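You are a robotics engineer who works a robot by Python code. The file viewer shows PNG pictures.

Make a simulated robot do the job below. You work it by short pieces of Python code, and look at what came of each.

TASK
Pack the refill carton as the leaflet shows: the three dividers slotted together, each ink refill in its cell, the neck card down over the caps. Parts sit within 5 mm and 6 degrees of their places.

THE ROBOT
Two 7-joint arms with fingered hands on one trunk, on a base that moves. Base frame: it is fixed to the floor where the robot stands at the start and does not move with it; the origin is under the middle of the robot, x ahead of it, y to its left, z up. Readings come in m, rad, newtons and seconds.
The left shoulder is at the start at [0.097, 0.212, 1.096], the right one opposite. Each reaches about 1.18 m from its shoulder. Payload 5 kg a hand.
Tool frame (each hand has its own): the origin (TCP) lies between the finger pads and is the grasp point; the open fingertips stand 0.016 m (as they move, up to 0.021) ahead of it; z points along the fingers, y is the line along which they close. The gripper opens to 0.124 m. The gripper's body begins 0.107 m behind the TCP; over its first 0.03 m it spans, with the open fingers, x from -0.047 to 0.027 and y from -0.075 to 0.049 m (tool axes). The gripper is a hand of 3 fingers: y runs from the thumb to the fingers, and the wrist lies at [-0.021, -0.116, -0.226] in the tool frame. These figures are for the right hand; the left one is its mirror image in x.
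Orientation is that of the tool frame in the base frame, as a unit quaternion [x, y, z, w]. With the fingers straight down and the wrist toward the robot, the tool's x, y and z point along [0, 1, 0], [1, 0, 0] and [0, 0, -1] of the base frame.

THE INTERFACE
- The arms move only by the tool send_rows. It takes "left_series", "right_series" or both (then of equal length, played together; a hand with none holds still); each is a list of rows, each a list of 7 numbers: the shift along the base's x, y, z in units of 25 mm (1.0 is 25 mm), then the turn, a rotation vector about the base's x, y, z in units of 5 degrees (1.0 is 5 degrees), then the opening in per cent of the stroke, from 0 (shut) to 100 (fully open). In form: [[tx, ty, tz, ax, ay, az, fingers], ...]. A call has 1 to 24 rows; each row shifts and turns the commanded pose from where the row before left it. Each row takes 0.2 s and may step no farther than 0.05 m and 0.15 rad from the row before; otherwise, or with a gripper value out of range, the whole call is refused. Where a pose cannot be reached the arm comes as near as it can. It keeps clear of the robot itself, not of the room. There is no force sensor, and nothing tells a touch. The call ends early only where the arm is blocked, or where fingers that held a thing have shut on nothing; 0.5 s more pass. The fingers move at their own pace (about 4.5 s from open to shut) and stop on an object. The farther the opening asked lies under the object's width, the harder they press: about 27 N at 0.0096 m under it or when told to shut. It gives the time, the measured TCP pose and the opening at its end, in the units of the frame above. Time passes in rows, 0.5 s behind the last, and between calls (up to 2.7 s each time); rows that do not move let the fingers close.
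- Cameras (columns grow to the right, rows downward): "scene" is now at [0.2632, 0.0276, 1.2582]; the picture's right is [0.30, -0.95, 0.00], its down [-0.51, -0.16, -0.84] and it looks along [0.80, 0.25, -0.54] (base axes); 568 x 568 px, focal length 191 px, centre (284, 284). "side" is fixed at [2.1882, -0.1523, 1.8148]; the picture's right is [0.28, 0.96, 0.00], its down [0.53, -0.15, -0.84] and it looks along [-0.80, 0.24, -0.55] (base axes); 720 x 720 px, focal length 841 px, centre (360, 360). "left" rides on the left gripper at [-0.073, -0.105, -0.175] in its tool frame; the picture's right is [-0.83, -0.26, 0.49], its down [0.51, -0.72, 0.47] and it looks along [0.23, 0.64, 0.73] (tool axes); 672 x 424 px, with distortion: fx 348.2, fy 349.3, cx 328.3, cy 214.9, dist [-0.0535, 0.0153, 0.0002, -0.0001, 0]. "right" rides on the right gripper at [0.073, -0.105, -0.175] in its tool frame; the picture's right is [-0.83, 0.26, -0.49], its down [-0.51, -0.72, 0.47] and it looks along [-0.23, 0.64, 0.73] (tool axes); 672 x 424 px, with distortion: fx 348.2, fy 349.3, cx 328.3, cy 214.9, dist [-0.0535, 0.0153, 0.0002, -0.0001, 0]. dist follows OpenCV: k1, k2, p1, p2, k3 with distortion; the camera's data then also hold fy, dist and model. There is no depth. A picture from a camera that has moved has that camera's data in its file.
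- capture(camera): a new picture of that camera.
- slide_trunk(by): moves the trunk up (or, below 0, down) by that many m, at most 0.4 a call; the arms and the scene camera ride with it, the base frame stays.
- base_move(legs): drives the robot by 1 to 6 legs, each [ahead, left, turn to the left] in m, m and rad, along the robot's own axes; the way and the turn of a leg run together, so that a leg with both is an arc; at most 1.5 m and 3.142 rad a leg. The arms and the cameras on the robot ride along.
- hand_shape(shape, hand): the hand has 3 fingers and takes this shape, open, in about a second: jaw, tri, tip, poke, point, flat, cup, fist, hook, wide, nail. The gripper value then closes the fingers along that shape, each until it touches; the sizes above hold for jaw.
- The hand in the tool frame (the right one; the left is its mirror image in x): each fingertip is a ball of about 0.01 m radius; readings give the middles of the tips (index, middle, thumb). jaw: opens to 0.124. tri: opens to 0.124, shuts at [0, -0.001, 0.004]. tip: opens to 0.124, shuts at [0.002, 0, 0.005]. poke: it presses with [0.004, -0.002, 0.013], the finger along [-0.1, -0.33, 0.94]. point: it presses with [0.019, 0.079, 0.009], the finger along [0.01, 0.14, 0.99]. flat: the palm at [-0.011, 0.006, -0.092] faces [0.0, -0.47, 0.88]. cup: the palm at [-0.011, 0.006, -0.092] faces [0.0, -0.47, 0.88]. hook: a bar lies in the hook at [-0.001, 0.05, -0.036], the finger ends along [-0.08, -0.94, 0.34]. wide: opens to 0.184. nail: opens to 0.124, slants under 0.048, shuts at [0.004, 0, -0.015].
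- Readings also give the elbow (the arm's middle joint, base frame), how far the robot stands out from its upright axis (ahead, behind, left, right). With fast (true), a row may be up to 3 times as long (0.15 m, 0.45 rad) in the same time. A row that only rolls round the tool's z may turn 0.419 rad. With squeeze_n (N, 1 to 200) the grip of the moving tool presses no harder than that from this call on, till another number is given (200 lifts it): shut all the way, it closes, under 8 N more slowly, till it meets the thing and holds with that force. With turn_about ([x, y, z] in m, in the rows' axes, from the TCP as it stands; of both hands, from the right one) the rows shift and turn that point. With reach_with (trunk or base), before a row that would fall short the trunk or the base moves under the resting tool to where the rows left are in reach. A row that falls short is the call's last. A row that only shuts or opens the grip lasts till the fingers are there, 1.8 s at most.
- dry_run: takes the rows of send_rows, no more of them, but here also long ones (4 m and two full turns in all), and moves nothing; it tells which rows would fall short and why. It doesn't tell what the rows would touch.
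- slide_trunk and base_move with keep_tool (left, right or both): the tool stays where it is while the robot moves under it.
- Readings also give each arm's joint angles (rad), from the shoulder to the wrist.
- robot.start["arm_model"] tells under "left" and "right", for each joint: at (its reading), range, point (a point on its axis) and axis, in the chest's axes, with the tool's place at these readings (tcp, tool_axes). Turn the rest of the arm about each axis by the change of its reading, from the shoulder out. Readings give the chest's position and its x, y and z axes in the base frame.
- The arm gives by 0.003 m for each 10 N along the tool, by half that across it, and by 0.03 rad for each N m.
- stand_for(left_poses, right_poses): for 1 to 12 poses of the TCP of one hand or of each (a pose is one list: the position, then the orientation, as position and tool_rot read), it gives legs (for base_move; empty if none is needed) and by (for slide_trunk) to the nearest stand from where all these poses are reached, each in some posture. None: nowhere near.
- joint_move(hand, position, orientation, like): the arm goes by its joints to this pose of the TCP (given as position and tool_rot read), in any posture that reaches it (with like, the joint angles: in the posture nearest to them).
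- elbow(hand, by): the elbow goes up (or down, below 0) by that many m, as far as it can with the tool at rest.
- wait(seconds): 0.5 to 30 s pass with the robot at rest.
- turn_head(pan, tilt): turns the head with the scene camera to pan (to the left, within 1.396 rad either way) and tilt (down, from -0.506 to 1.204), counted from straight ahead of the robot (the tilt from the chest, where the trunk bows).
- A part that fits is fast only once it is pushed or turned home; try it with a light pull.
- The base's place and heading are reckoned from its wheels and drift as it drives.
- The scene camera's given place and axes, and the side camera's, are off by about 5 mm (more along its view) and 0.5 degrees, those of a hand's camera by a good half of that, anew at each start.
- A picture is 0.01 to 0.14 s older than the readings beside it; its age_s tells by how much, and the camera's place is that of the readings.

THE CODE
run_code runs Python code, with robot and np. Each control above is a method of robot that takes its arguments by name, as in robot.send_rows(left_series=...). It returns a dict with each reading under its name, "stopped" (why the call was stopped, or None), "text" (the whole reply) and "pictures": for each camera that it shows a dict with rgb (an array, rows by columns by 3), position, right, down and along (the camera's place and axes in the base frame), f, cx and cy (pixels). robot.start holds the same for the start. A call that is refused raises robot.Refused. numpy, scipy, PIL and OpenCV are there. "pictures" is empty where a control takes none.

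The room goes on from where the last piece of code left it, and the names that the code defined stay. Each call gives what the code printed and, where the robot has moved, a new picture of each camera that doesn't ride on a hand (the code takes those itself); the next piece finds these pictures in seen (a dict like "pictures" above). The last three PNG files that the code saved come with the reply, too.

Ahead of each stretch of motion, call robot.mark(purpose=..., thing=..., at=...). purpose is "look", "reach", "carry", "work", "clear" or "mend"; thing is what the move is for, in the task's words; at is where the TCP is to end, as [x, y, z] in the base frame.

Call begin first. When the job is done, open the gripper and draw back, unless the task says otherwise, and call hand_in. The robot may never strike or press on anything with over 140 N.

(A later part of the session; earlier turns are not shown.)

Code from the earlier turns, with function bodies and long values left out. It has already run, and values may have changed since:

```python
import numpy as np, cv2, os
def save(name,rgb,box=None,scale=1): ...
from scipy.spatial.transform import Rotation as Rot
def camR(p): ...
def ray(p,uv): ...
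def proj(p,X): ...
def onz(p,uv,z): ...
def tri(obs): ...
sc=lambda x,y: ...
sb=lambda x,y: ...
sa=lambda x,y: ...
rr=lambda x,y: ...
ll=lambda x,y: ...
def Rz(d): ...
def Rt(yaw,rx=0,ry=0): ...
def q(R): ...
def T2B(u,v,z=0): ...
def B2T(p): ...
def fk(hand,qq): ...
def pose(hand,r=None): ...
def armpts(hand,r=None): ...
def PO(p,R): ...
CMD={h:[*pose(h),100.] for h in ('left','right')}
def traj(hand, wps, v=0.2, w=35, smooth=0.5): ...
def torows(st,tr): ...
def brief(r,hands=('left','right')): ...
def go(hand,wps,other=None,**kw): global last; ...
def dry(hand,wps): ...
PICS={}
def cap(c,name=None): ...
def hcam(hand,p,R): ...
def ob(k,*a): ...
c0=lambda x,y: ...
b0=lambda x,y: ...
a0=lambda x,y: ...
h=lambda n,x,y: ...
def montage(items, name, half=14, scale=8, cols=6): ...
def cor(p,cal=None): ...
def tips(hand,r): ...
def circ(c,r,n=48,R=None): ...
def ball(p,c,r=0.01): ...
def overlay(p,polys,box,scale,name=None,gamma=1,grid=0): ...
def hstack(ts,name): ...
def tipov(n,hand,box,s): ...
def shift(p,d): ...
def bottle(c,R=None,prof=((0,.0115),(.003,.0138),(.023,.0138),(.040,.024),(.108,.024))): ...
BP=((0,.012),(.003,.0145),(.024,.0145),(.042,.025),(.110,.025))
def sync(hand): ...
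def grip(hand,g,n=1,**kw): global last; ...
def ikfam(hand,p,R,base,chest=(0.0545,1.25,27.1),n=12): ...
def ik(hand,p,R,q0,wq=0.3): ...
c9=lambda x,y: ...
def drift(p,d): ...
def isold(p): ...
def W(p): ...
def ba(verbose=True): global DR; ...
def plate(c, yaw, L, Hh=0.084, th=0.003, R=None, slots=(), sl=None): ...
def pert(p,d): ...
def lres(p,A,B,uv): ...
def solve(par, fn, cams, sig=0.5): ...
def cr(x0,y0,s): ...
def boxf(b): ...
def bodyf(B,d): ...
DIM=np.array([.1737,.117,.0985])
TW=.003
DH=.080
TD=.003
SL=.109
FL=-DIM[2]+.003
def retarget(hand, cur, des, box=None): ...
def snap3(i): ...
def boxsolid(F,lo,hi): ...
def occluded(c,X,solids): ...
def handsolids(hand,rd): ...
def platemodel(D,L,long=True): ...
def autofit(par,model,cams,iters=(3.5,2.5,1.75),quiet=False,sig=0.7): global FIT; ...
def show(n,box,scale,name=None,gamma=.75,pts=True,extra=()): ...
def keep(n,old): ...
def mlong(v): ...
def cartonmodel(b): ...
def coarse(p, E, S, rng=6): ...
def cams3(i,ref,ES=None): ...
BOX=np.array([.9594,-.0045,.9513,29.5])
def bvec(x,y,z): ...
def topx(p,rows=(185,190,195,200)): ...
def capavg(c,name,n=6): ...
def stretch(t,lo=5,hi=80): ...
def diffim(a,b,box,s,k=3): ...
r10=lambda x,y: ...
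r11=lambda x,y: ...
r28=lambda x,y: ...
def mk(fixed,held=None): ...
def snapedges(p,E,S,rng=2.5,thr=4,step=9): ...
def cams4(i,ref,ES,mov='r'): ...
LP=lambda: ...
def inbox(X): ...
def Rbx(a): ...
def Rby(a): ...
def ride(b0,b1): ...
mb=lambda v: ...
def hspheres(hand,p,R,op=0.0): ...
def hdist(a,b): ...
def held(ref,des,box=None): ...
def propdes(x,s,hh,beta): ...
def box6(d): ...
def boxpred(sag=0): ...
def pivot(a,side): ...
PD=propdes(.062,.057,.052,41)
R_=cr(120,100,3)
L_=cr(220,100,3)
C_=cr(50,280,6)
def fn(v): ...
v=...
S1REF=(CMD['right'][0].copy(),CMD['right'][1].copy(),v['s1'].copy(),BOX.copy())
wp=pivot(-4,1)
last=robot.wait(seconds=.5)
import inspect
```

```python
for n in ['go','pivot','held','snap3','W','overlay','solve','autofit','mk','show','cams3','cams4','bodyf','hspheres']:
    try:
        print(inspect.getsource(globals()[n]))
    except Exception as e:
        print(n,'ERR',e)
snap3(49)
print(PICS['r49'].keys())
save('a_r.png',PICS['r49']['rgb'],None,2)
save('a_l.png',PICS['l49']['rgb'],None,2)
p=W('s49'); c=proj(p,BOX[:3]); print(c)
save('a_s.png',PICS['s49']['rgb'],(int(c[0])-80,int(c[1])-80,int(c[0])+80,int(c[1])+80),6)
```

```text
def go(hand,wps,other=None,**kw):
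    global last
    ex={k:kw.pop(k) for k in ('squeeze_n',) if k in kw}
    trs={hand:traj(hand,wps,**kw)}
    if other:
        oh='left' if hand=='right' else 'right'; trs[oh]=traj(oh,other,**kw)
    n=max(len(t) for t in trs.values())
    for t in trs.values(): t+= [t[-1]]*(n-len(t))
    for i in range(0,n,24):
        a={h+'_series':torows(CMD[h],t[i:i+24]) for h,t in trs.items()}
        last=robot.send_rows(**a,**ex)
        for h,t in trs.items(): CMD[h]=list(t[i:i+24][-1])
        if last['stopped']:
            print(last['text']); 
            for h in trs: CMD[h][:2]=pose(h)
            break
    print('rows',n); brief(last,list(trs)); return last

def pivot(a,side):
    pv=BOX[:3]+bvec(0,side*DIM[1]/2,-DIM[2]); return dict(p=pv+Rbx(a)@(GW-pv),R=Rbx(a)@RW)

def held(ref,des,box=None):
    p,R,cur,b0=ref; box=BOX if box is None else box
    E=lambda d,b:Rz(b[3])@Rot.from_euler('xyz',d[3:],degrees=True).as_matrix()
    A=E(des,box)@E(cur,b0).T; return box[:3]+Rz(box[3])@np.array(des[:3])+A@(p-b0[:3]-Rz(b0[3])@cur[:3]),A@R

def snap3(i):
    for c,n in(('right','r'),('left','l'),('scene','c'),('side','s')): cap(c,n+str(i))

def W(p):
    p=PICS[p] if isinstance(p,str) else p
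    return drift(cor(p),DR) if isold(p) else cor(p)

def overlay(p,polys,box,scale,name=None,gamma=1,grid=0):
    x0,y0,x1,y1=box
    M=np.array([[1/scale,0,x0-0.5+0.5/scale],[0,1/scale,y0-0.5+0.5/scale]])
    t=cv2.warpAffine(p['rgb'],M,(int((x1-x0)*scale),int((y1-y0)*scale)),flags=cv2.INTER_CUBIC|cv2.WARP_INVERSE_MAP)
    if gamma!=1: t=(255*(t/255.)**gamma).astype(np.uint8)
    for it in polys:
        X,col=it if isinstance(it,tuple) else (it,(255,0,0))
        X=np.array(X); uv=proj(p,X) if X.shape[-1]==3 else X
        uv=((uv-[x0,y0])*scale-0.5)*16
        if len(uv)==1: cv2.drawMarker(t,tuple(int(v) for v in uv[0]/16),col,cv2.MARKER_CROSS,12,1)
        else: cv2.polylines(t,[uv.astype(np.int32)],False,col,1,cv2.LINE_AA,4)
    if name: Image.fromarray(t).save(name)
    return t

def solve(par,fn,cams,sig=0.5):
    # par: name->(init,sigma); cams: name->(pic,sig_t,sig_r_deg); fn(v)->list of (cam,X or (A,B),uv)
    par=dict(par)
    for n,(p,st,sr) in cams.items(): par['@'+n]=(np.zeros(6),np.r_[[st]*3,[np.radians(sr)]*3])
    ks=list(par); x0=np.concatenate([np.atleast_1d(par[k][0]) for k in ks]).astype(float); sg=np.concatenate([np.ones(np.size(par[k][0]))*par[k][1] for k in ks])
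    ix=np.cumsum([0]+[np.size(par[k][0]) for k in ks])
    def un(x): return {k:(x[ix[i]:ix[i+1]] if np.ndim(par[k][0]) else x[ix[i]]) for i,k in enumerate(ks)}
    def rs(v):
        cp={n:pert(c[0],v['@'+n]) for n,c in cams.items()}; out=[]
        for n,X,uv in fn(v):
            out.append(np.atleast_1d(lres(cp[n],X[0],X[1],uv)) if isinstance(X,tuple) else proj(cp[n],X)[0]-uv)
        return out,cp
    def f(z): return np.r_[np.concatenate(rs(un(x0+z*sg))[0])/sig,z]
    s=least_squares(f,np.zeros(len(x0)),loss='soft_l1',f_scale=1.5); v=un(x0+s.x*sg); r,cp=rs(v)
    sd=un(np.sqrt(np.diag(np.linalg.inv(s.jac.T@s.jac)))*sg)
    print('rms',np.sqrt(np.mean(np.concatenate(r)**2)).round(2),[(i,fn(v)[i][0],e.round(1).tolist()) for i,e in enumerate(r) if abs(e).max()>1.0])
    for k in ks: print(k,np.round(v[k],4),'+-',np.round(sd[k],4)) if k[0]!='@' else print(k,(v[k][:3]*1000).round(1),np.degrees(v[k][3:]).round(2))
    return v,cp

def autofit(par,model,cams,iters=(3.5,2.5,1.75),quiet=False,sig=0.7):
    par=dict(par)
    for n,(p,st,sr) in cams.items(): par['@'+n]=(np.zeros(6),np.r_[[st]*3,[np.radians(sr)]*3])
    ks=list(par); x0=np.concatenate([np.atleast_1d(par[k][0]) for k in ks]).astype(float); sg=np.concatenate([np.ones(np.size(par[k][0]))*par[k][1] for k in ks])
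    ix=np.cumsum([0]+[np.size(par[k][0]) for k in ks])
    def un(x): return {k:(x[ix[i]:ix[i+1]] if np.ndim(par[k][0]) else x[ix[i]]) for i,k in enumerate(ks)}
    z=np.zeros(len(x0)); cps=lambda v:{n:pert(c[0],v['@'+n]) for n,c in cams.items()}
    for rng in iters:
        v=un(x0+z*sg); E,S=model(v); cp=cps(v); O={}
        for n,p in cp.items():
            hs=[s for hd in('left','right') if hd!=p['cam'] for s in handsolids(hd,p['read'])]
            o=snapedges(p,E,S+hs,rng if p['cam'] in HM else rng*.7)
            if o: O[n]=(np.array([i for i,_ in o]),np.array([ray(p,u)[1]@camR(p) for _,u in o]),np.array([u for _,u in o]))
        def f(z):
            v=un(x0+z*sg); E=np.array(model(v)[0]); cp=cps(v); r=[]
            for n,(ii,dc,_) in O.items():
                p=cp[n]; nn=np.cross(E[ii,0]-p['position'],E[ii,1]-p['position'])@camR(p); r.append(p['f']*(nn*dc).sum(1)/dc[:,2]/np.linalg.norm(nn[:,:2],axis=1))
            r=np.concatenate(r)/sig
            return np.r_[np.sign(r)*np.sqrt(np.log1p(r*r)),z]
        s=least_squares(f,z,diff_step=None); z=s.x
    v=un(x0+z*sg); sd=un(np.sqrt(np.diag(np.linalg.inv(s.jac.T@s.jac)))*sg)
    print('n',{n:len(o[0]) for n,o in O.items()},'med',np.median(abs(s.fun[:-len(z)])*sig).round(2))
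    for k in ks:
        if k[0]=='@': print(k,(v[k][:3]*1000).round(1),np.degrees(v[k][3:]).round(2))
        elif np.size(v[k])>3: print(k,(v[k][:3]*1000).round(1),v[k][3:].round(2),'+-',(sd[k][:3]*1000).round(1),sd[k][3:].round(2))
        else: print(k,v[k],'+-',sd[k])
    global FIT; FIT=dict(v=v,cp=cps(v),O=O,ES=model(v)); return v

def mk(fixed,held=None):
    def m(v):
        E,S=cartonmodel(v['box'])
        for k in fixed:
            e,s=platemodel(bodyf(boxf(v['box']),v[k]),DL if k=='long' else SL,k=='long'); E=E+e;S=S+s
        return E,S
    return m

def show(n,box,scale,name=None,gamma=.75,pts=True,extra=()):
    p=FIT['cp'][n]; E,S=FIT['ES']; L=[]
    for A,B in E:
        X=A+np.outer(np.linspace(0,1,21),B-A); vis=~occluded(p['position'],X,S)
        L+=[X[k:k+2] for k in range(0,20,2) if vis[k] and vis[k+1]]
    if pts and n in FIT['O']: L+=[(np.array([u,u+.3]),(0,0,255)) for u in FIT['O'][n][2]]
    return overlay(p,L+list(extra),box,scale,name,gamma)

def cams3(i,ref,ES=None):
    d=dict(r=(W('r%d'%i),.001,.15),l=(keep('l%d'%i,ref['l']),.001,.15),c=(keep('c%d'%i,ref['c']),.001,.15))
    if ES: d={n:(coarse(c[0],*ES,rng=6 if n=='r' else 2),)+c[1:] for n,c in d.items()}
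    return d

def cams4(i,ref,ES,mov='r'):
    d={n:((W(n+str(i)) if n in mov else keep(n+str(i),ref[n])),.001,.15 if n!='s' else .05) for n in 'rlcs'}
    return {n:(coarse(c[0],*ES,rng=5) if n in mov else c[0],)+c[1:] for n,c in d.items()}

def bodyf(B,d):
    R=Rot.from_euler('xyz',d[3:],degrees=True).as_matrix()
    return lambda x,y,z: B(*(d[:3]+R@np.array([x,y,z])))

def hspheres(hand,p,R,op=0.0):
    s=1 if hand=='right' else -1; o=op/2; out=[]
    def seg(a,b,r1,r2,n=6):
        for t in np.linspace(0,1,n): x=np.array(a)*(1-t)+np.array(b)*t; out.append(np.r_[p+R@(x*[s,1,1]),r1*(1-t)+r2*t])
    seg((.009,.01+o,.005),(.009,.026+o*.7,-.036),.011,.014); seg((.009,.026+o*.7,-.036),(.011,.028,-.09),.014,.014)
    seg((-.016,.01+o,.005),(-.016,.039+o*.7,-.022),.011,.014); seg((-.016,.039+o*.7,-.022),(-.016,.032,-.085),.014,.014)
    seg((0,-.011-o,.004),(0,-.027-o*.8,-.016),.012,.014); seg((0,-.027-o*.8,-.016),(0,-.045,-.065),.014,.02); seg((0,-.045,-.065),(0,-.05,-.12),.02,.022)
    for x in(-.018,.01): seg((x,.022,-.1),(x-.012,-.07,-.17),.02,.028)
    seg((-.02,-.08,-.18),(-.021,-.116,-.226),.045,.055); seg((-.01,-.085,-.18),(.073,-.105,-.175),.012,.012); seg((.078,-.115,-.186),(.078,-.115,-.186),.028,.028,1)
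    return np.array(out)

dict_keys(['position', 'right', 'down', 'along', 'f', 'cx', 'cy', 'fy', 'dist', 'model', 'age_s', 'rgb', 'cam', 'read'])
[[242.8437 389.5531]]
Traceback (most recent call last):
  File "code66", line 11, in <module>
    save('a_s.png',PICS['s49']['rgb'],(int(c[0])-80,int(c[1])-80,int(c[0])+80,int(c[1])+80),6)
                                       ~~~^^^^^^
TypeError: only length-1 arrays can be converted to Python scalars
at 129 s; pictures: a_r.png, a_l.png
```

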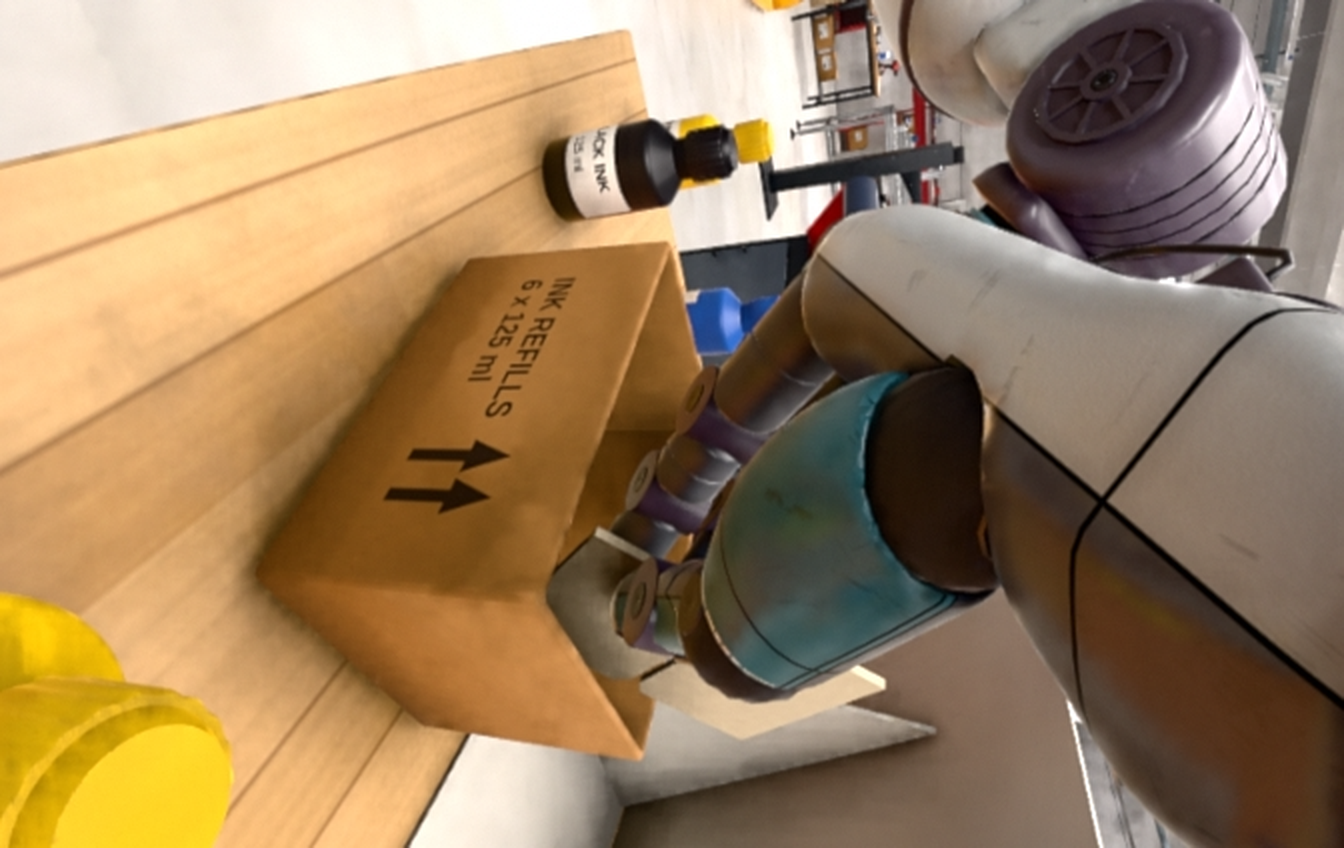

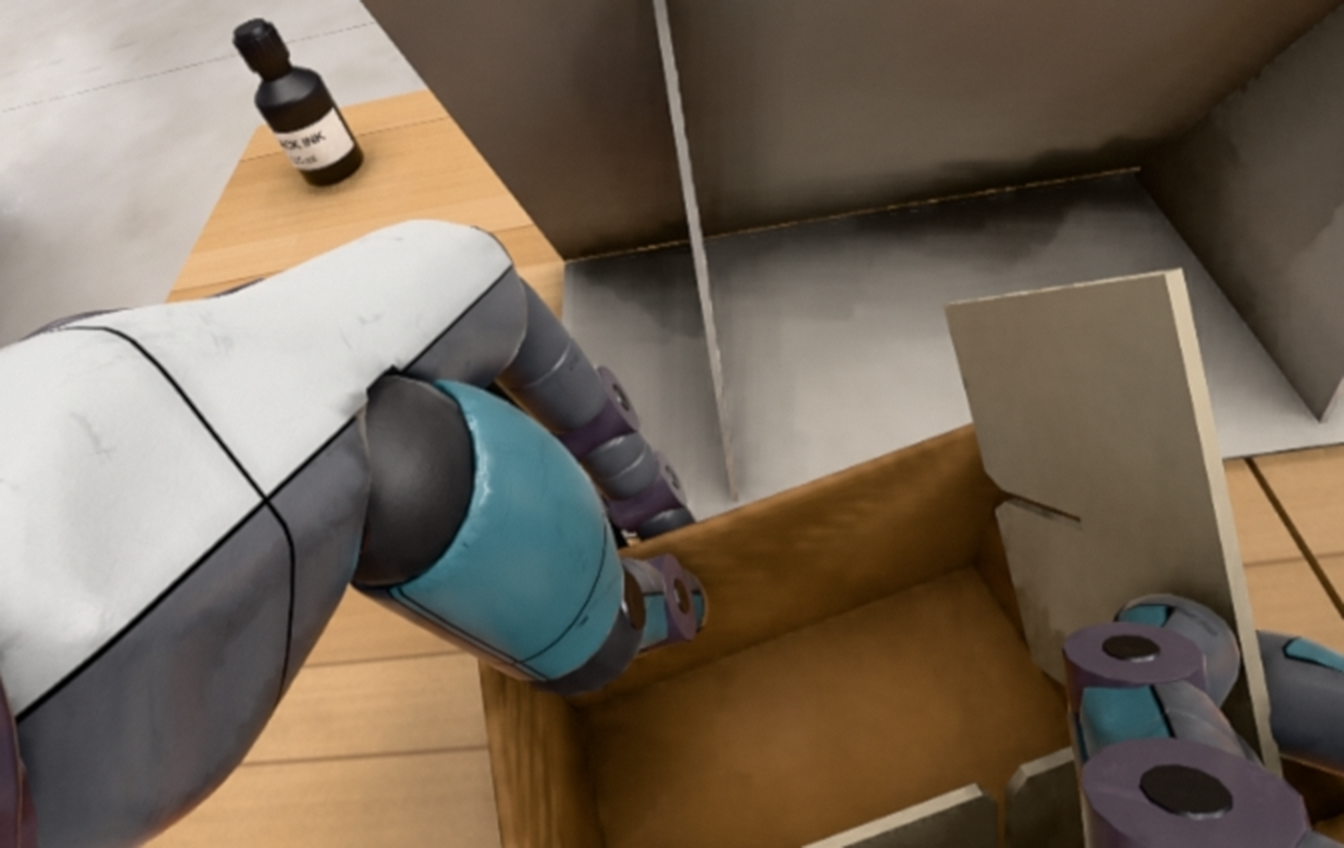

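```python
p=W('s49'); c=proj(p,BOX[:3])[0]; print(c)
save('a_s.png',PICS['s49']['rgb'],(int(c[0])-100,int(c[1])-100,int(c[0])+100,int(c[1])+100),5)
p=W('c49'); c=proj(p,BOX[:3])[0]; print(c)
save('a_c.png',PICS['c49']['rgb'],(int(c[0])-50,int(c[1])-50,int(c[0])+50,int(c[1])+50),10)
print(S1REF, BP)
```

```text
[242.8437 389.5531]
[148.9688 370.783 ]
(array([1.0263, 0.0012, 1.0351]), array([[ 0.3345, -0.8642, -0.3758],
       [-0.657 , -0.4997,  0.5645],
       [-0.6756,  0.0581, -0.7349]]), array([  0.0649,   0.0431,   0.0466,  -0.1372, -40.5612,  89.3749]), array([ 0.9584, -0.0045,  0.9513, 29.8   ])) ((0, 0.012), (0.003, 0.0145), (0.024, 0.0145), (0.042, 0.025), (0.11, 0.025))
at 129 s; pictures: a_s.png, a_c.png
```

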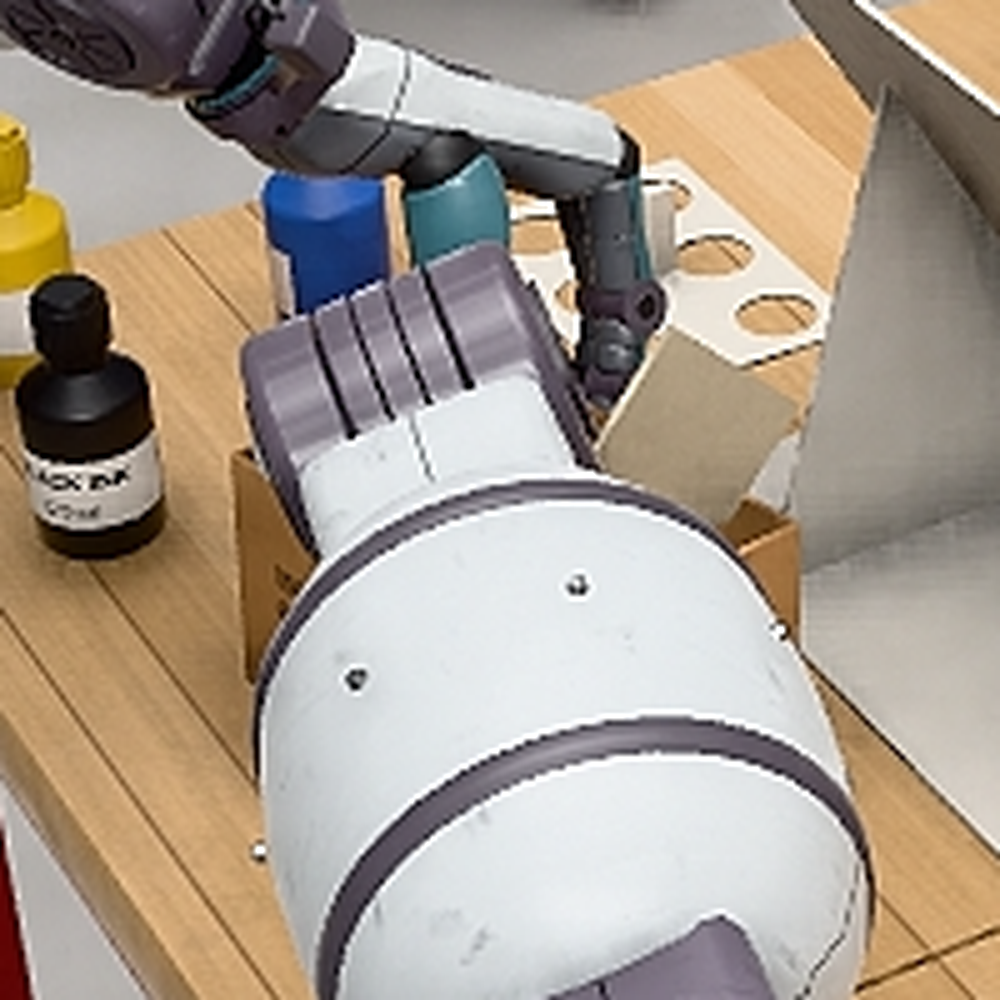

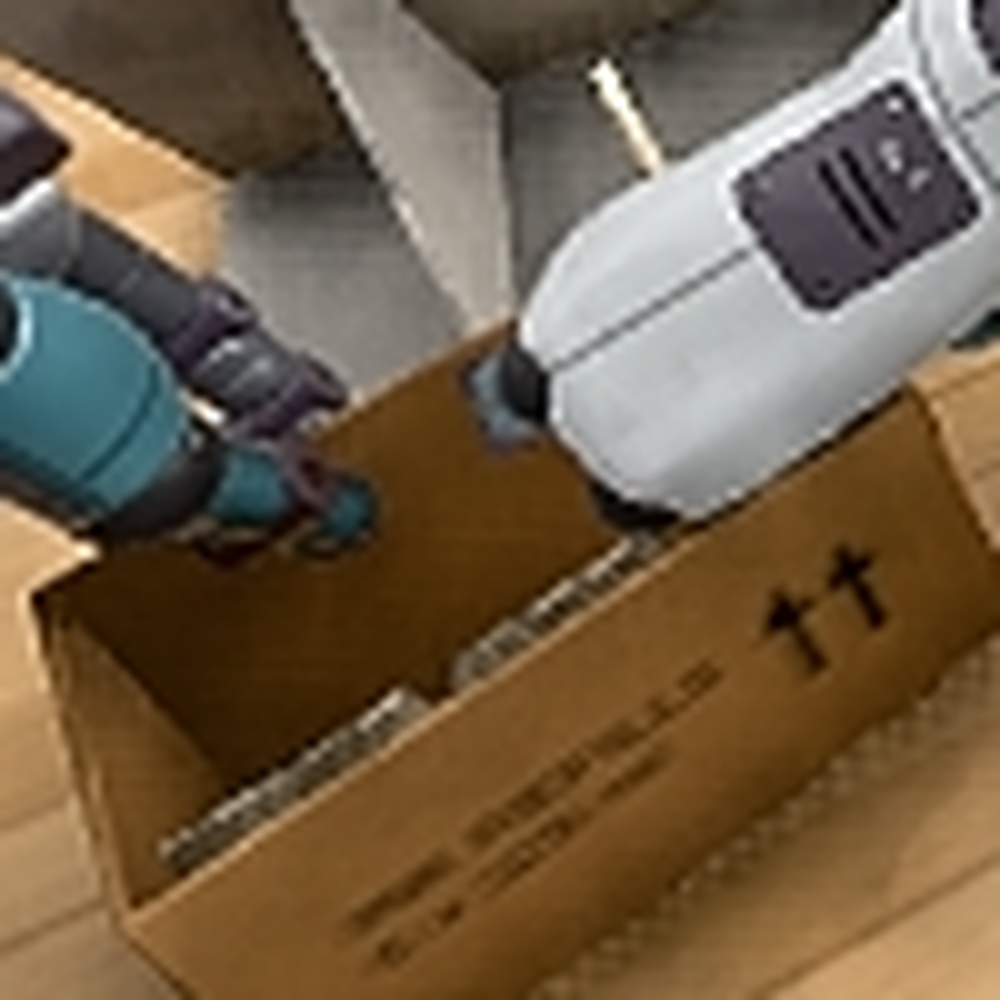

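```python
pv=BOX[:3]+bvec(0,DIM[1]/2,-DIM[2])
def Bt(x,y,z,a=-4): return pv+Rbx(a)@(BOX[:3]+bvec(x,y,z)-pv)
def leanpts(le,a=-4):
    l=np.radians(le); y0=-.0555+.003*np.cos(l)
    return [Bt(x,y0+.08*np.sin(l),FL+.08*np.cos(l),a) for x in(-.0826,.0826)]
# prop pose now
def curheld(ref,hand='right'):
    p0,R0,cur,b0=ref; p,R=pose(hand); A=R@R0.T
    c=p+A@(b0[:3]+Rz(b0[3])@cur[:3]-p0); Rm=Rz(BOX[3]).T@A@Rz(b0[3])@Rot.from_euler('xyz',cur[3:],degrees=True).as_matrix()
    return np.r_[Rz(BOX[3]).T@(c-BOX[:3]),Rot.from_matrix(Rm).as_euler('xyz',degrees=True)]
sp=curheld(S1REF); print(sp)
D=bodyf(boxf(BOX),sp); E,_=platemodel(D,SL,False)
print('low corner',inbox(D(-SL/2,0,0)),'upper near',inbox(D(-SL/2,0,DH)))
rim=[Bt(x,y,0) for x,y in((-.0839,-.0555),(.0839,-.0555),(.0839,.0555),(-.0839,.0555),(-.0839,-.0555))]
flo=[Bt(x,y,FL) for x,y in((-.0839,-.0555),(.0839,-.0555),(.0839,.0555),(-.0839,.0555),(-.0839,-.0555))]
L=[np.array(e) for e in E]+[(np.array(rim),(0,255,0)),(np.array(flo),(0,255,0))]+[(np.linspace(*leanpts(le),9),(0,0,255)) for le in(10,15,20,25)]
overlay(W('l49'),L,(220,110,672,424),3,'a_l.png',.75)
overlay(W('c49'),L,(99,321,199,421),10,'a_c.png',.75)
overlay(W('r49'),L,(110,100,470,400),3,'a_r.png',.75)
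```

```text
[  0.065    0.0413  -0.0088  -0.204  -40.3593  89.2227]
low corner [ 0.0644 -0.0002 -0.0441] upper near [ 0.0634 -0.052   0.0168]
at 129 s; pictures: a_l.png, a_c.png, a_r.png
```

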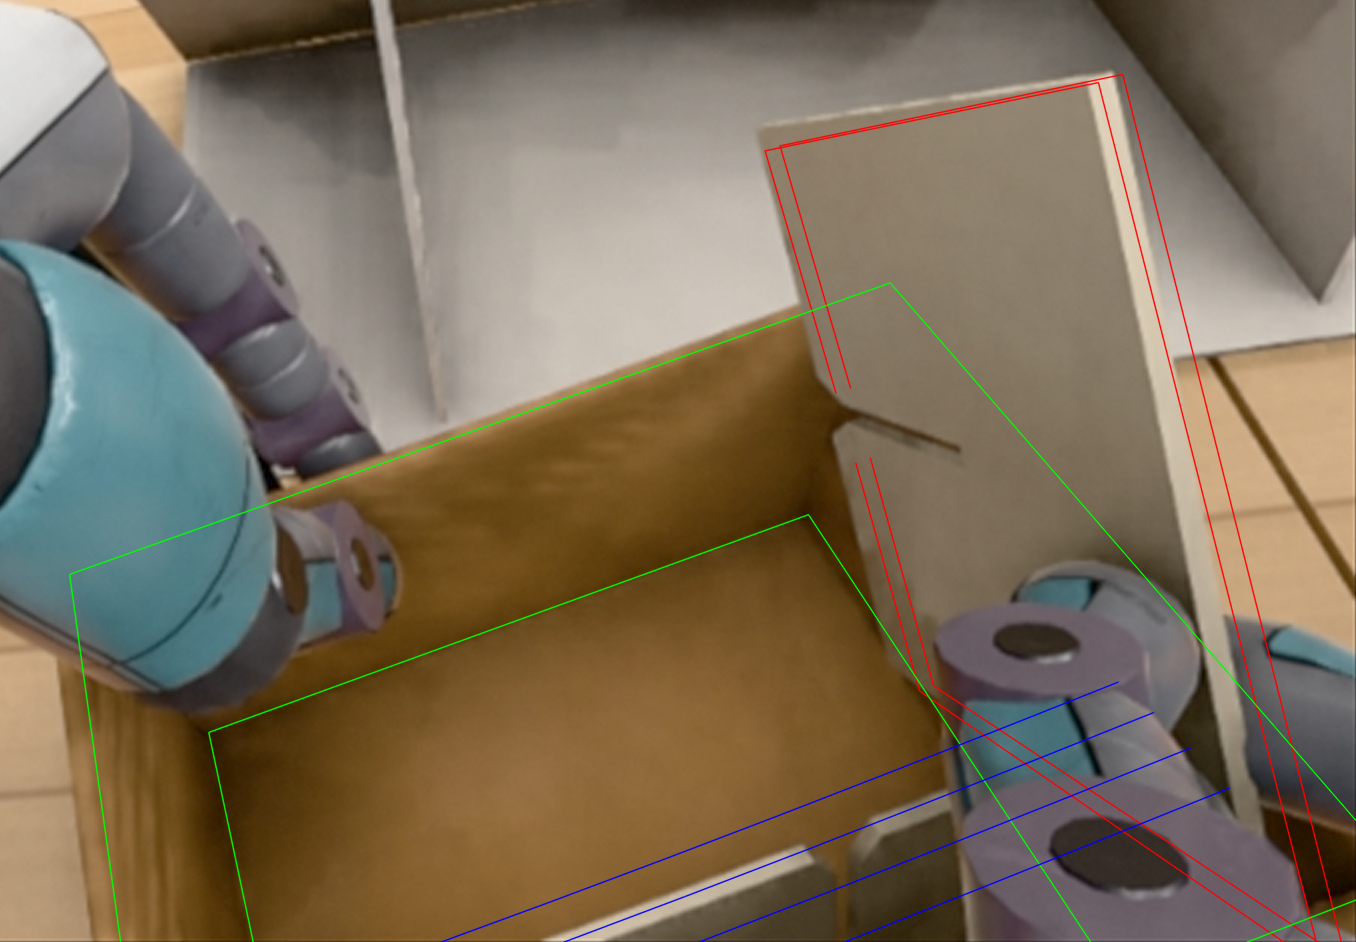

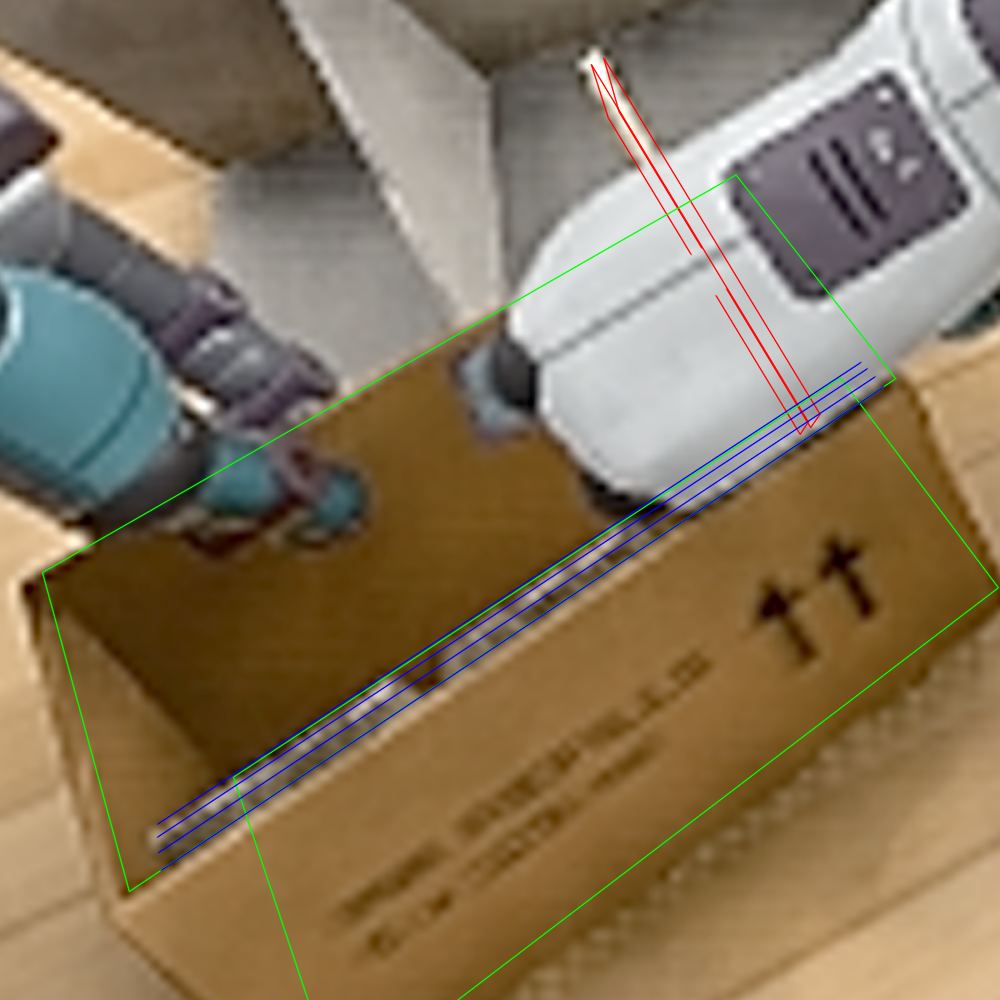

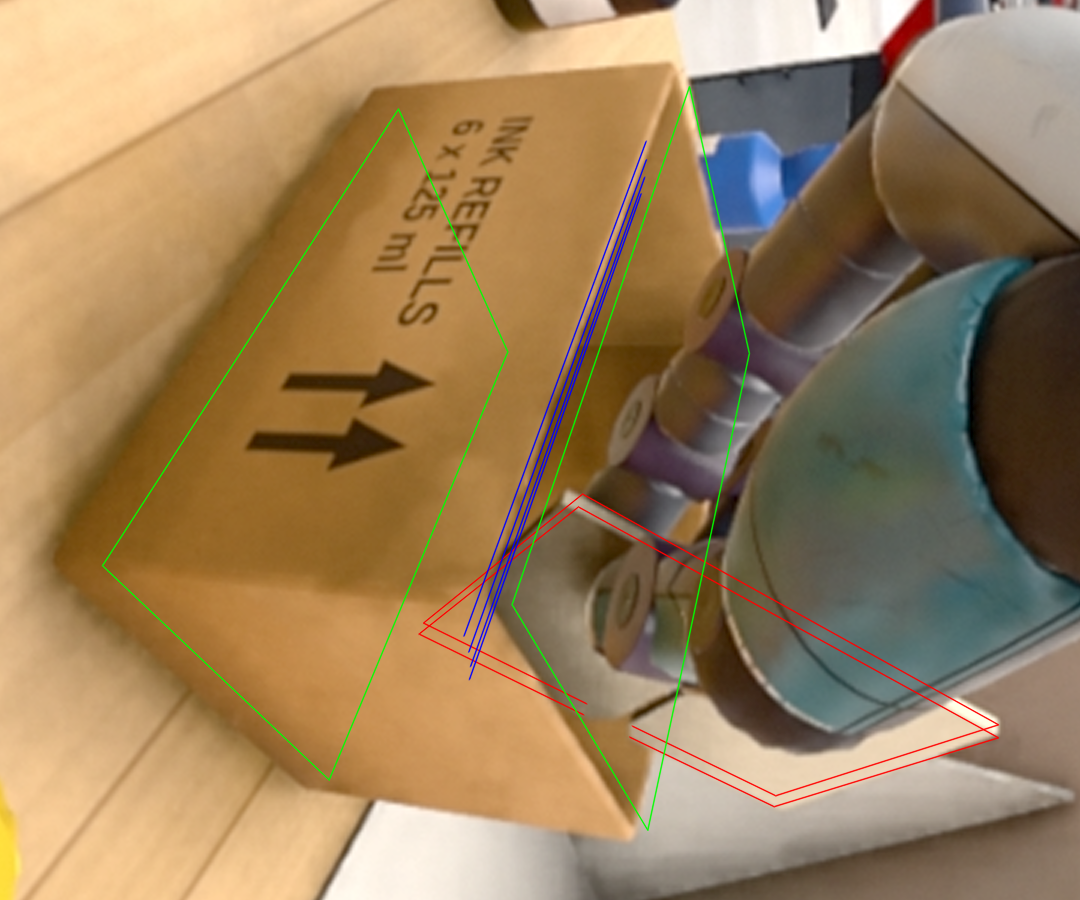

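```python
capavg('left','l49',8); capavg('right','r49',8)
overlay(PICS['l49'],[],(440,120,660,424),4,'a_l.png',.7)
overlay(PICS['l49'],[],(480,230,600,424),6,'a_l2.png',.6)
overlay(PICS['r49'],[],(260,240,460,390),6,'a_r.png',.7)
```

```text
at 129 s; pictures: a_l.png, a_l2.png, a_r.png
```

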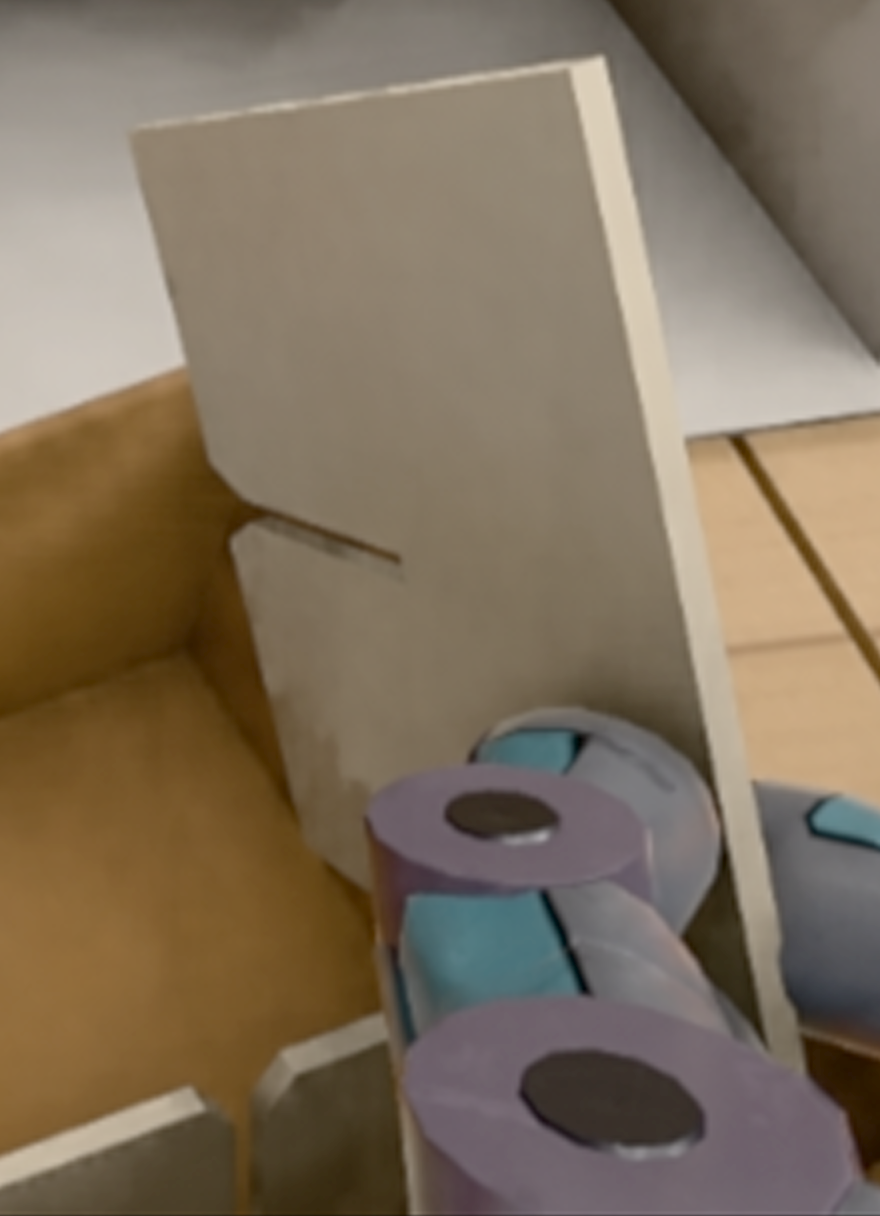

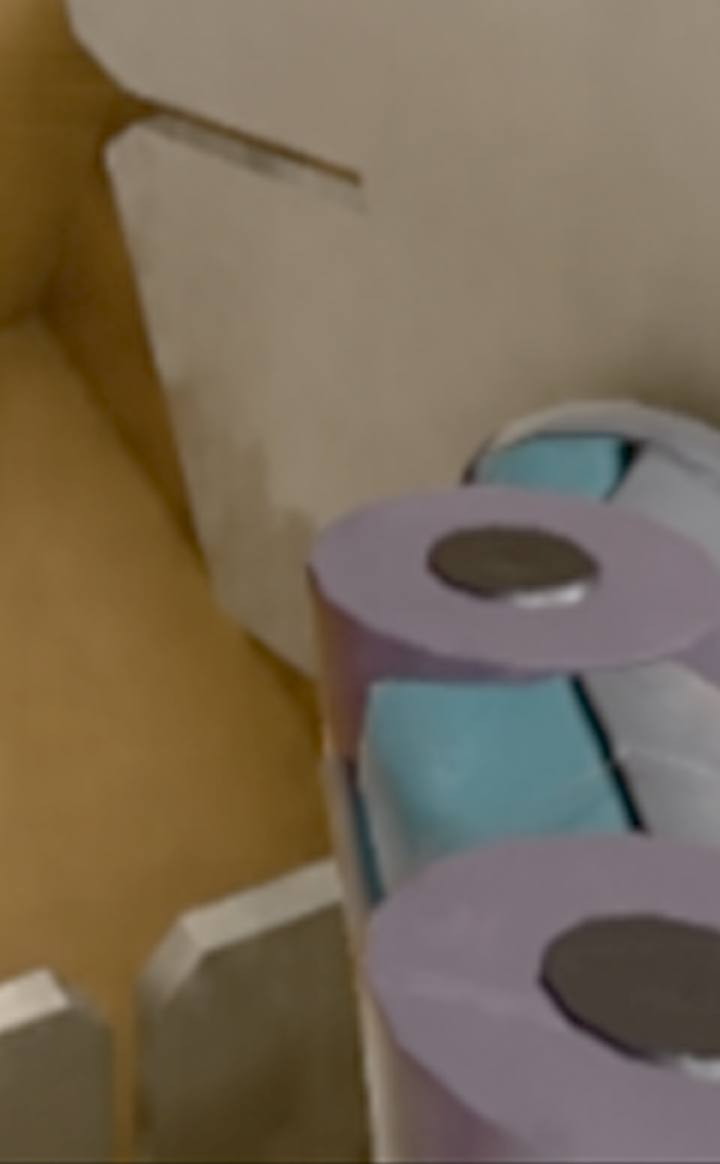

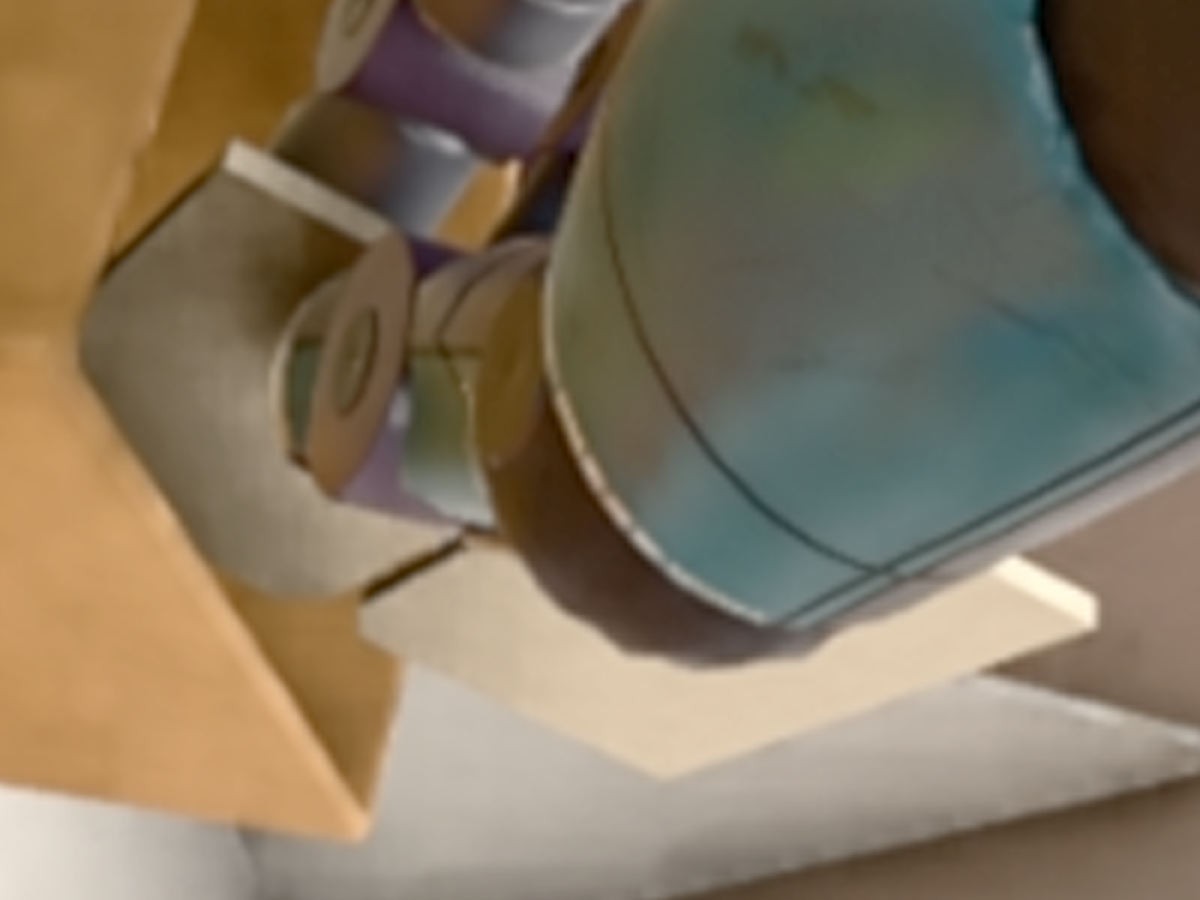

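```python
cl=cr(440,120,4); crr=cr(260,240,6); cl0=cr(220,110,3); cr0=cr(110,100,3); cc=cr(99,321,10)
def fn(v):
    D=bodyf(boxf(BOX),v['s']); l=SL/2;e=TD/2
    b=v['b']; Rc=Rot.from_euler('xyz',b[3:],degrees=True).as_matrix(); p0=np.array([0,DIM[1]/2,-DIM[2]])
    C=lambda x,y,z: BOX[:3]+bvec(*(b[:3]+p0+Rc@(np.array([x,y,z])-p0)))
    a=np.radians(v['le']); y0=-.0555+.003*np.cos(a)
    T=lambda x,t=0: C(x,y0+.08*np.sin(a)-t*np.cos(a),FL+.08*np.cos(a)+t*np.sin(a))
    A,Wd,Hh=DIM/[2,2,1]
    return [('l',D(l,e,0),cl(131,133)),('l',D(l,e,DH),cl(570,68)),('l',D(l,-e,DH),cl(605,57)),('l',D(-l,e,0),cl(308,843)),('l',(D(l,e,DH),D(-l,e,DH)),cl(760,1020)),
     ('l',D(.006,e,0),cl(212,462)),('l',D(-.006,e,0),cl(229,540)),
     ('r',D(-l,e,DH),crr(222,167)),('r',D(-l,-e,DH),crr(233,139)),('r',D(l,e,DH),crr(1097,628)),('r',D(l,-e,DH),crr(1097,600)),('r',D(l,e,0),crr(667,778)),
     ('l',C(.0839,.0555,FL),cl(187,652)),('l',C(-.0839,.0555,FL),cl0(210,730)),('l',(C(-.0839,.0555,0),C(.0839,.0555,0)),cl(100,410)),('l',(C(-A,-Wd,0),C(-A,Wd,0)),cl0(88,900)),
     ('l',(T(0),T(.06)),cl(100,1120)),('l',(T(0),T(.06)),cl(350,1025)),('l',(T(0,.003),T(.06,.003)),cl(100,1148)),
     ('r',C(A,Wd,0),crr(370,842)),('r',C(-A,-Wd,0),cr0(672,62)),('r',C(-A,-Wd,-Hh),cr0(372,90)),('r',C(A,-Wd,-Hh),cr0(55,560)),('r',C(A,Wd,-Hh),cr0(305,787)),('r',C(A,-Wd,0),cr0(485,592)),
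     ('c',C(-A,Wd,0),cc(18,575)),('c',C(-A,-Wd,0),cc(115,918)),('c',C(A,-Wd,0),cc(912,382))]
v,cp=solve(dict(s=(sp,np.r_[.005,.005,.005,3,5,3]),b=(np.r_[0,0,0,-3.,0,0],np.r_[.003,.003,.0007,2,.3,1]),le=(20.,5)),fn,dict(l=(W('l49'),.001,.2),r=(W('r49'),.001,.2),c=(W('c49'),.002,.2)))
D=bodyf(boxf(BOX),v['s']); print('low corner',inbox(D(-SL/2,0,0)),'upper near',inbox(D(-SL/2,0,DH)))
V49=v
```

```text
rms 1.43 [(7, 'r', [1.7, -3.7]), (8, 'r', [-1.6, 5.2]), (9, 'r', [-0.0, -3.0]), (10, 'r', [-0.0, 6.1]), (11, 'r', [-0.4, -1.5]), (14, 'l', [-1.4]), (23, 'r', [0.1, 1.2])]
s [  0.0656   0.0443  -0.0065   0.358  -42.9744  87.7123] +- [0.0013 0.0011 0.0009 0.377  0.2039 0.3174]
b [ 0.     -0.001  -0.0013 -3.8668 -0.6133 -0.3685] +- [0.0013 0.0012 0.001  0.2123 0.2114 0.1654]
le 20.0138 +- 0.3978
@l [ 2.3 -1.2  2.3] [-0.06  0.02 -0.04]
@r [-1.7  1.4  0.5] [ 0.07  0.27 -0.03]
@c [-0.6 -0.4 -0.6] [-0.09 -0.04 -0.  ]
low corner [ 0.064   0.0044 -0.0436] upper near [ 0.0624 -0.0501  0.0149]
at 129 s; pictures: none, as the robot has not moved
```

```python
fn0=fn
def fn(v):
    o=fn0(v); D=bodyf(boxf(BOX),v['s']); l=SL/2;e=-TD/2
    o[7:12]=[('r',D(-l,e,DH),crr(222,167)),('r',D(-l,-e,DH),crr(233,139)),('r',D(l,e,DH),crr(1097,628)),('r',D(l,-e,DH),crr(1097,600)),('r',D(l,e,0),crr(667,778))]
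    return o
v,cp=solve(dict(s=(sp,np.r_[.005,.005,.005,3,5,3]),b=(np.r_[0,0,0,-3.,0,0],np.r_[.003,.003,.0007,2,.3,1]),le=(20.,5)),fn,dict(l=(W('l49'),.001,.2),r=(W('r49'),.001,.2),c=(W('c49'),.002,.2)))
D=bodyf(boxf(BOX),v['s']); print('low corner',inbox(D(-SL/2,0,0)),'upper near',inbox(D(-SL/2,0,DH)))
V49=v
def leanfor(A,B,a=0,off=(0,0)):
    # side edge A(low)->B in carton yz ; carton tilt a
    t=np.radians(a); piv=np.array([.0585,-.0985])+np.array([[np.cos(t),-np.sin(t)],[np.sin(t),np.cos(t)]])@(np.array([-.0528,FL])-[.0585,-.0985])+off
    ts=np.linspace(0,1,801); P=A+np.outer(ts,B-A); d=np.linalg.norm(P-piv,axis=1); i=np.argmin(abs(d-.08)); w=P[i]-piv
    return 'lean %.1f margin %.1f'%(np.degrees(np.arctan2(*w))+a,(.08-d.min())*1000)
A=inbox(D(-SL/2,0,0))[1:];B=inbox(D(-SL/2,0,DH))[1:]
print(leanfor(A,B,v['b'][3],v['b'][1:3]+[0,.0006]))
for d in([0,0],[0,-.003],[0,-.005],[0,-.007],[-.002,-.004],[.002,-.007]): print(d,leanfor(A+d,B+d,0,v['b'][1:3]))
```

```text
rms 0.41 [(14, 'l', [-1.1]), (19, 'r', [0.1, -1.1])]
s [  0.0651   0.0444  -0.0063   0.2777 -43.0973  88.0205] +- [0.0012 0.0011 0.0009 0.288  0.173  0.2638]
b [-0.     -0.0007 -0.0014 -3.945  -0.5329 -0.333 ] +- [0.0012 0.0012 0.001  0.2005 0.1952 0.1687]
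le 19.8716 +- 0.3313
@l [ 2.2 -1.3  2. ] [-0.01  0.02  0.05]
@r [-1.5  1.4  0.6] [ 0.04  0.3  -0.15]
@c [-0.6 -0.2 -0.6] [-0.07 -0.03 -0.01]
low corner [ 0.0637  0.0046 -0.0435] upper near [ 0.0622 -0.05    0.0149]
lean 18.7 margin 7.1
[0, 0] lean 37.5 margin 1.1
[0, -0.003] lean 30.8 margin 3.1
[0, -0.005] lean 27.6 margin 4.5
[0, -0.007] lean 24.9 margin 5.9
[-0.002, -0.004] lean 26.0 margin 5.3
[0.002, -0.007] lean 27.8 margin 4.4
at 129 s; pictures: none, as the robot has not moved
```

```python
P=pivot(0,1)
robot.mark(purpose='mend',thing='carton',at=P['p'].tolist())
go('left',[dict(**P,t=1.0)],other=[dict(p=CMD['right'][0]+[0,0,-.0055],t=1.0)])
snap3(50)
overlay(PICS['l50'],[],(220,110,672,424),3,'a_l.png',.7)
overlay(PICS['c50'],[],(99,321,199,421),10,'a_c.png',.75)
overlay(PICS['r50'],[],(110,100,470,400),3,'a_r.png',.75)
```

```text
rows 8
t 131.0 stopped None
left [0.9001 0.026  0.9339] err mm [ 0.2 -1.9  0.6] deg [-0.19 -0.05 -0.36] open 0.0006 q [1.421, 0.923, -1.073, 2.162, 0.686, -1.306, 1.485] elbow [0.5714, -0.4393, 1.0711]
right [ 1.0272 -0.0019  0.9742] err mm [ 0.7 -2.7 -1.1] deg [ 0.03 -0.12 -0.12] open 0.0 q [1.656, 0.881, -1.354, 2.234, 1.049, -0.698, -0.611] elbow [1.6502, -0.0763, 1.1235]
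at 131 s; pictures: scene, side, a_l.png, a_c.png, a_r.png
```

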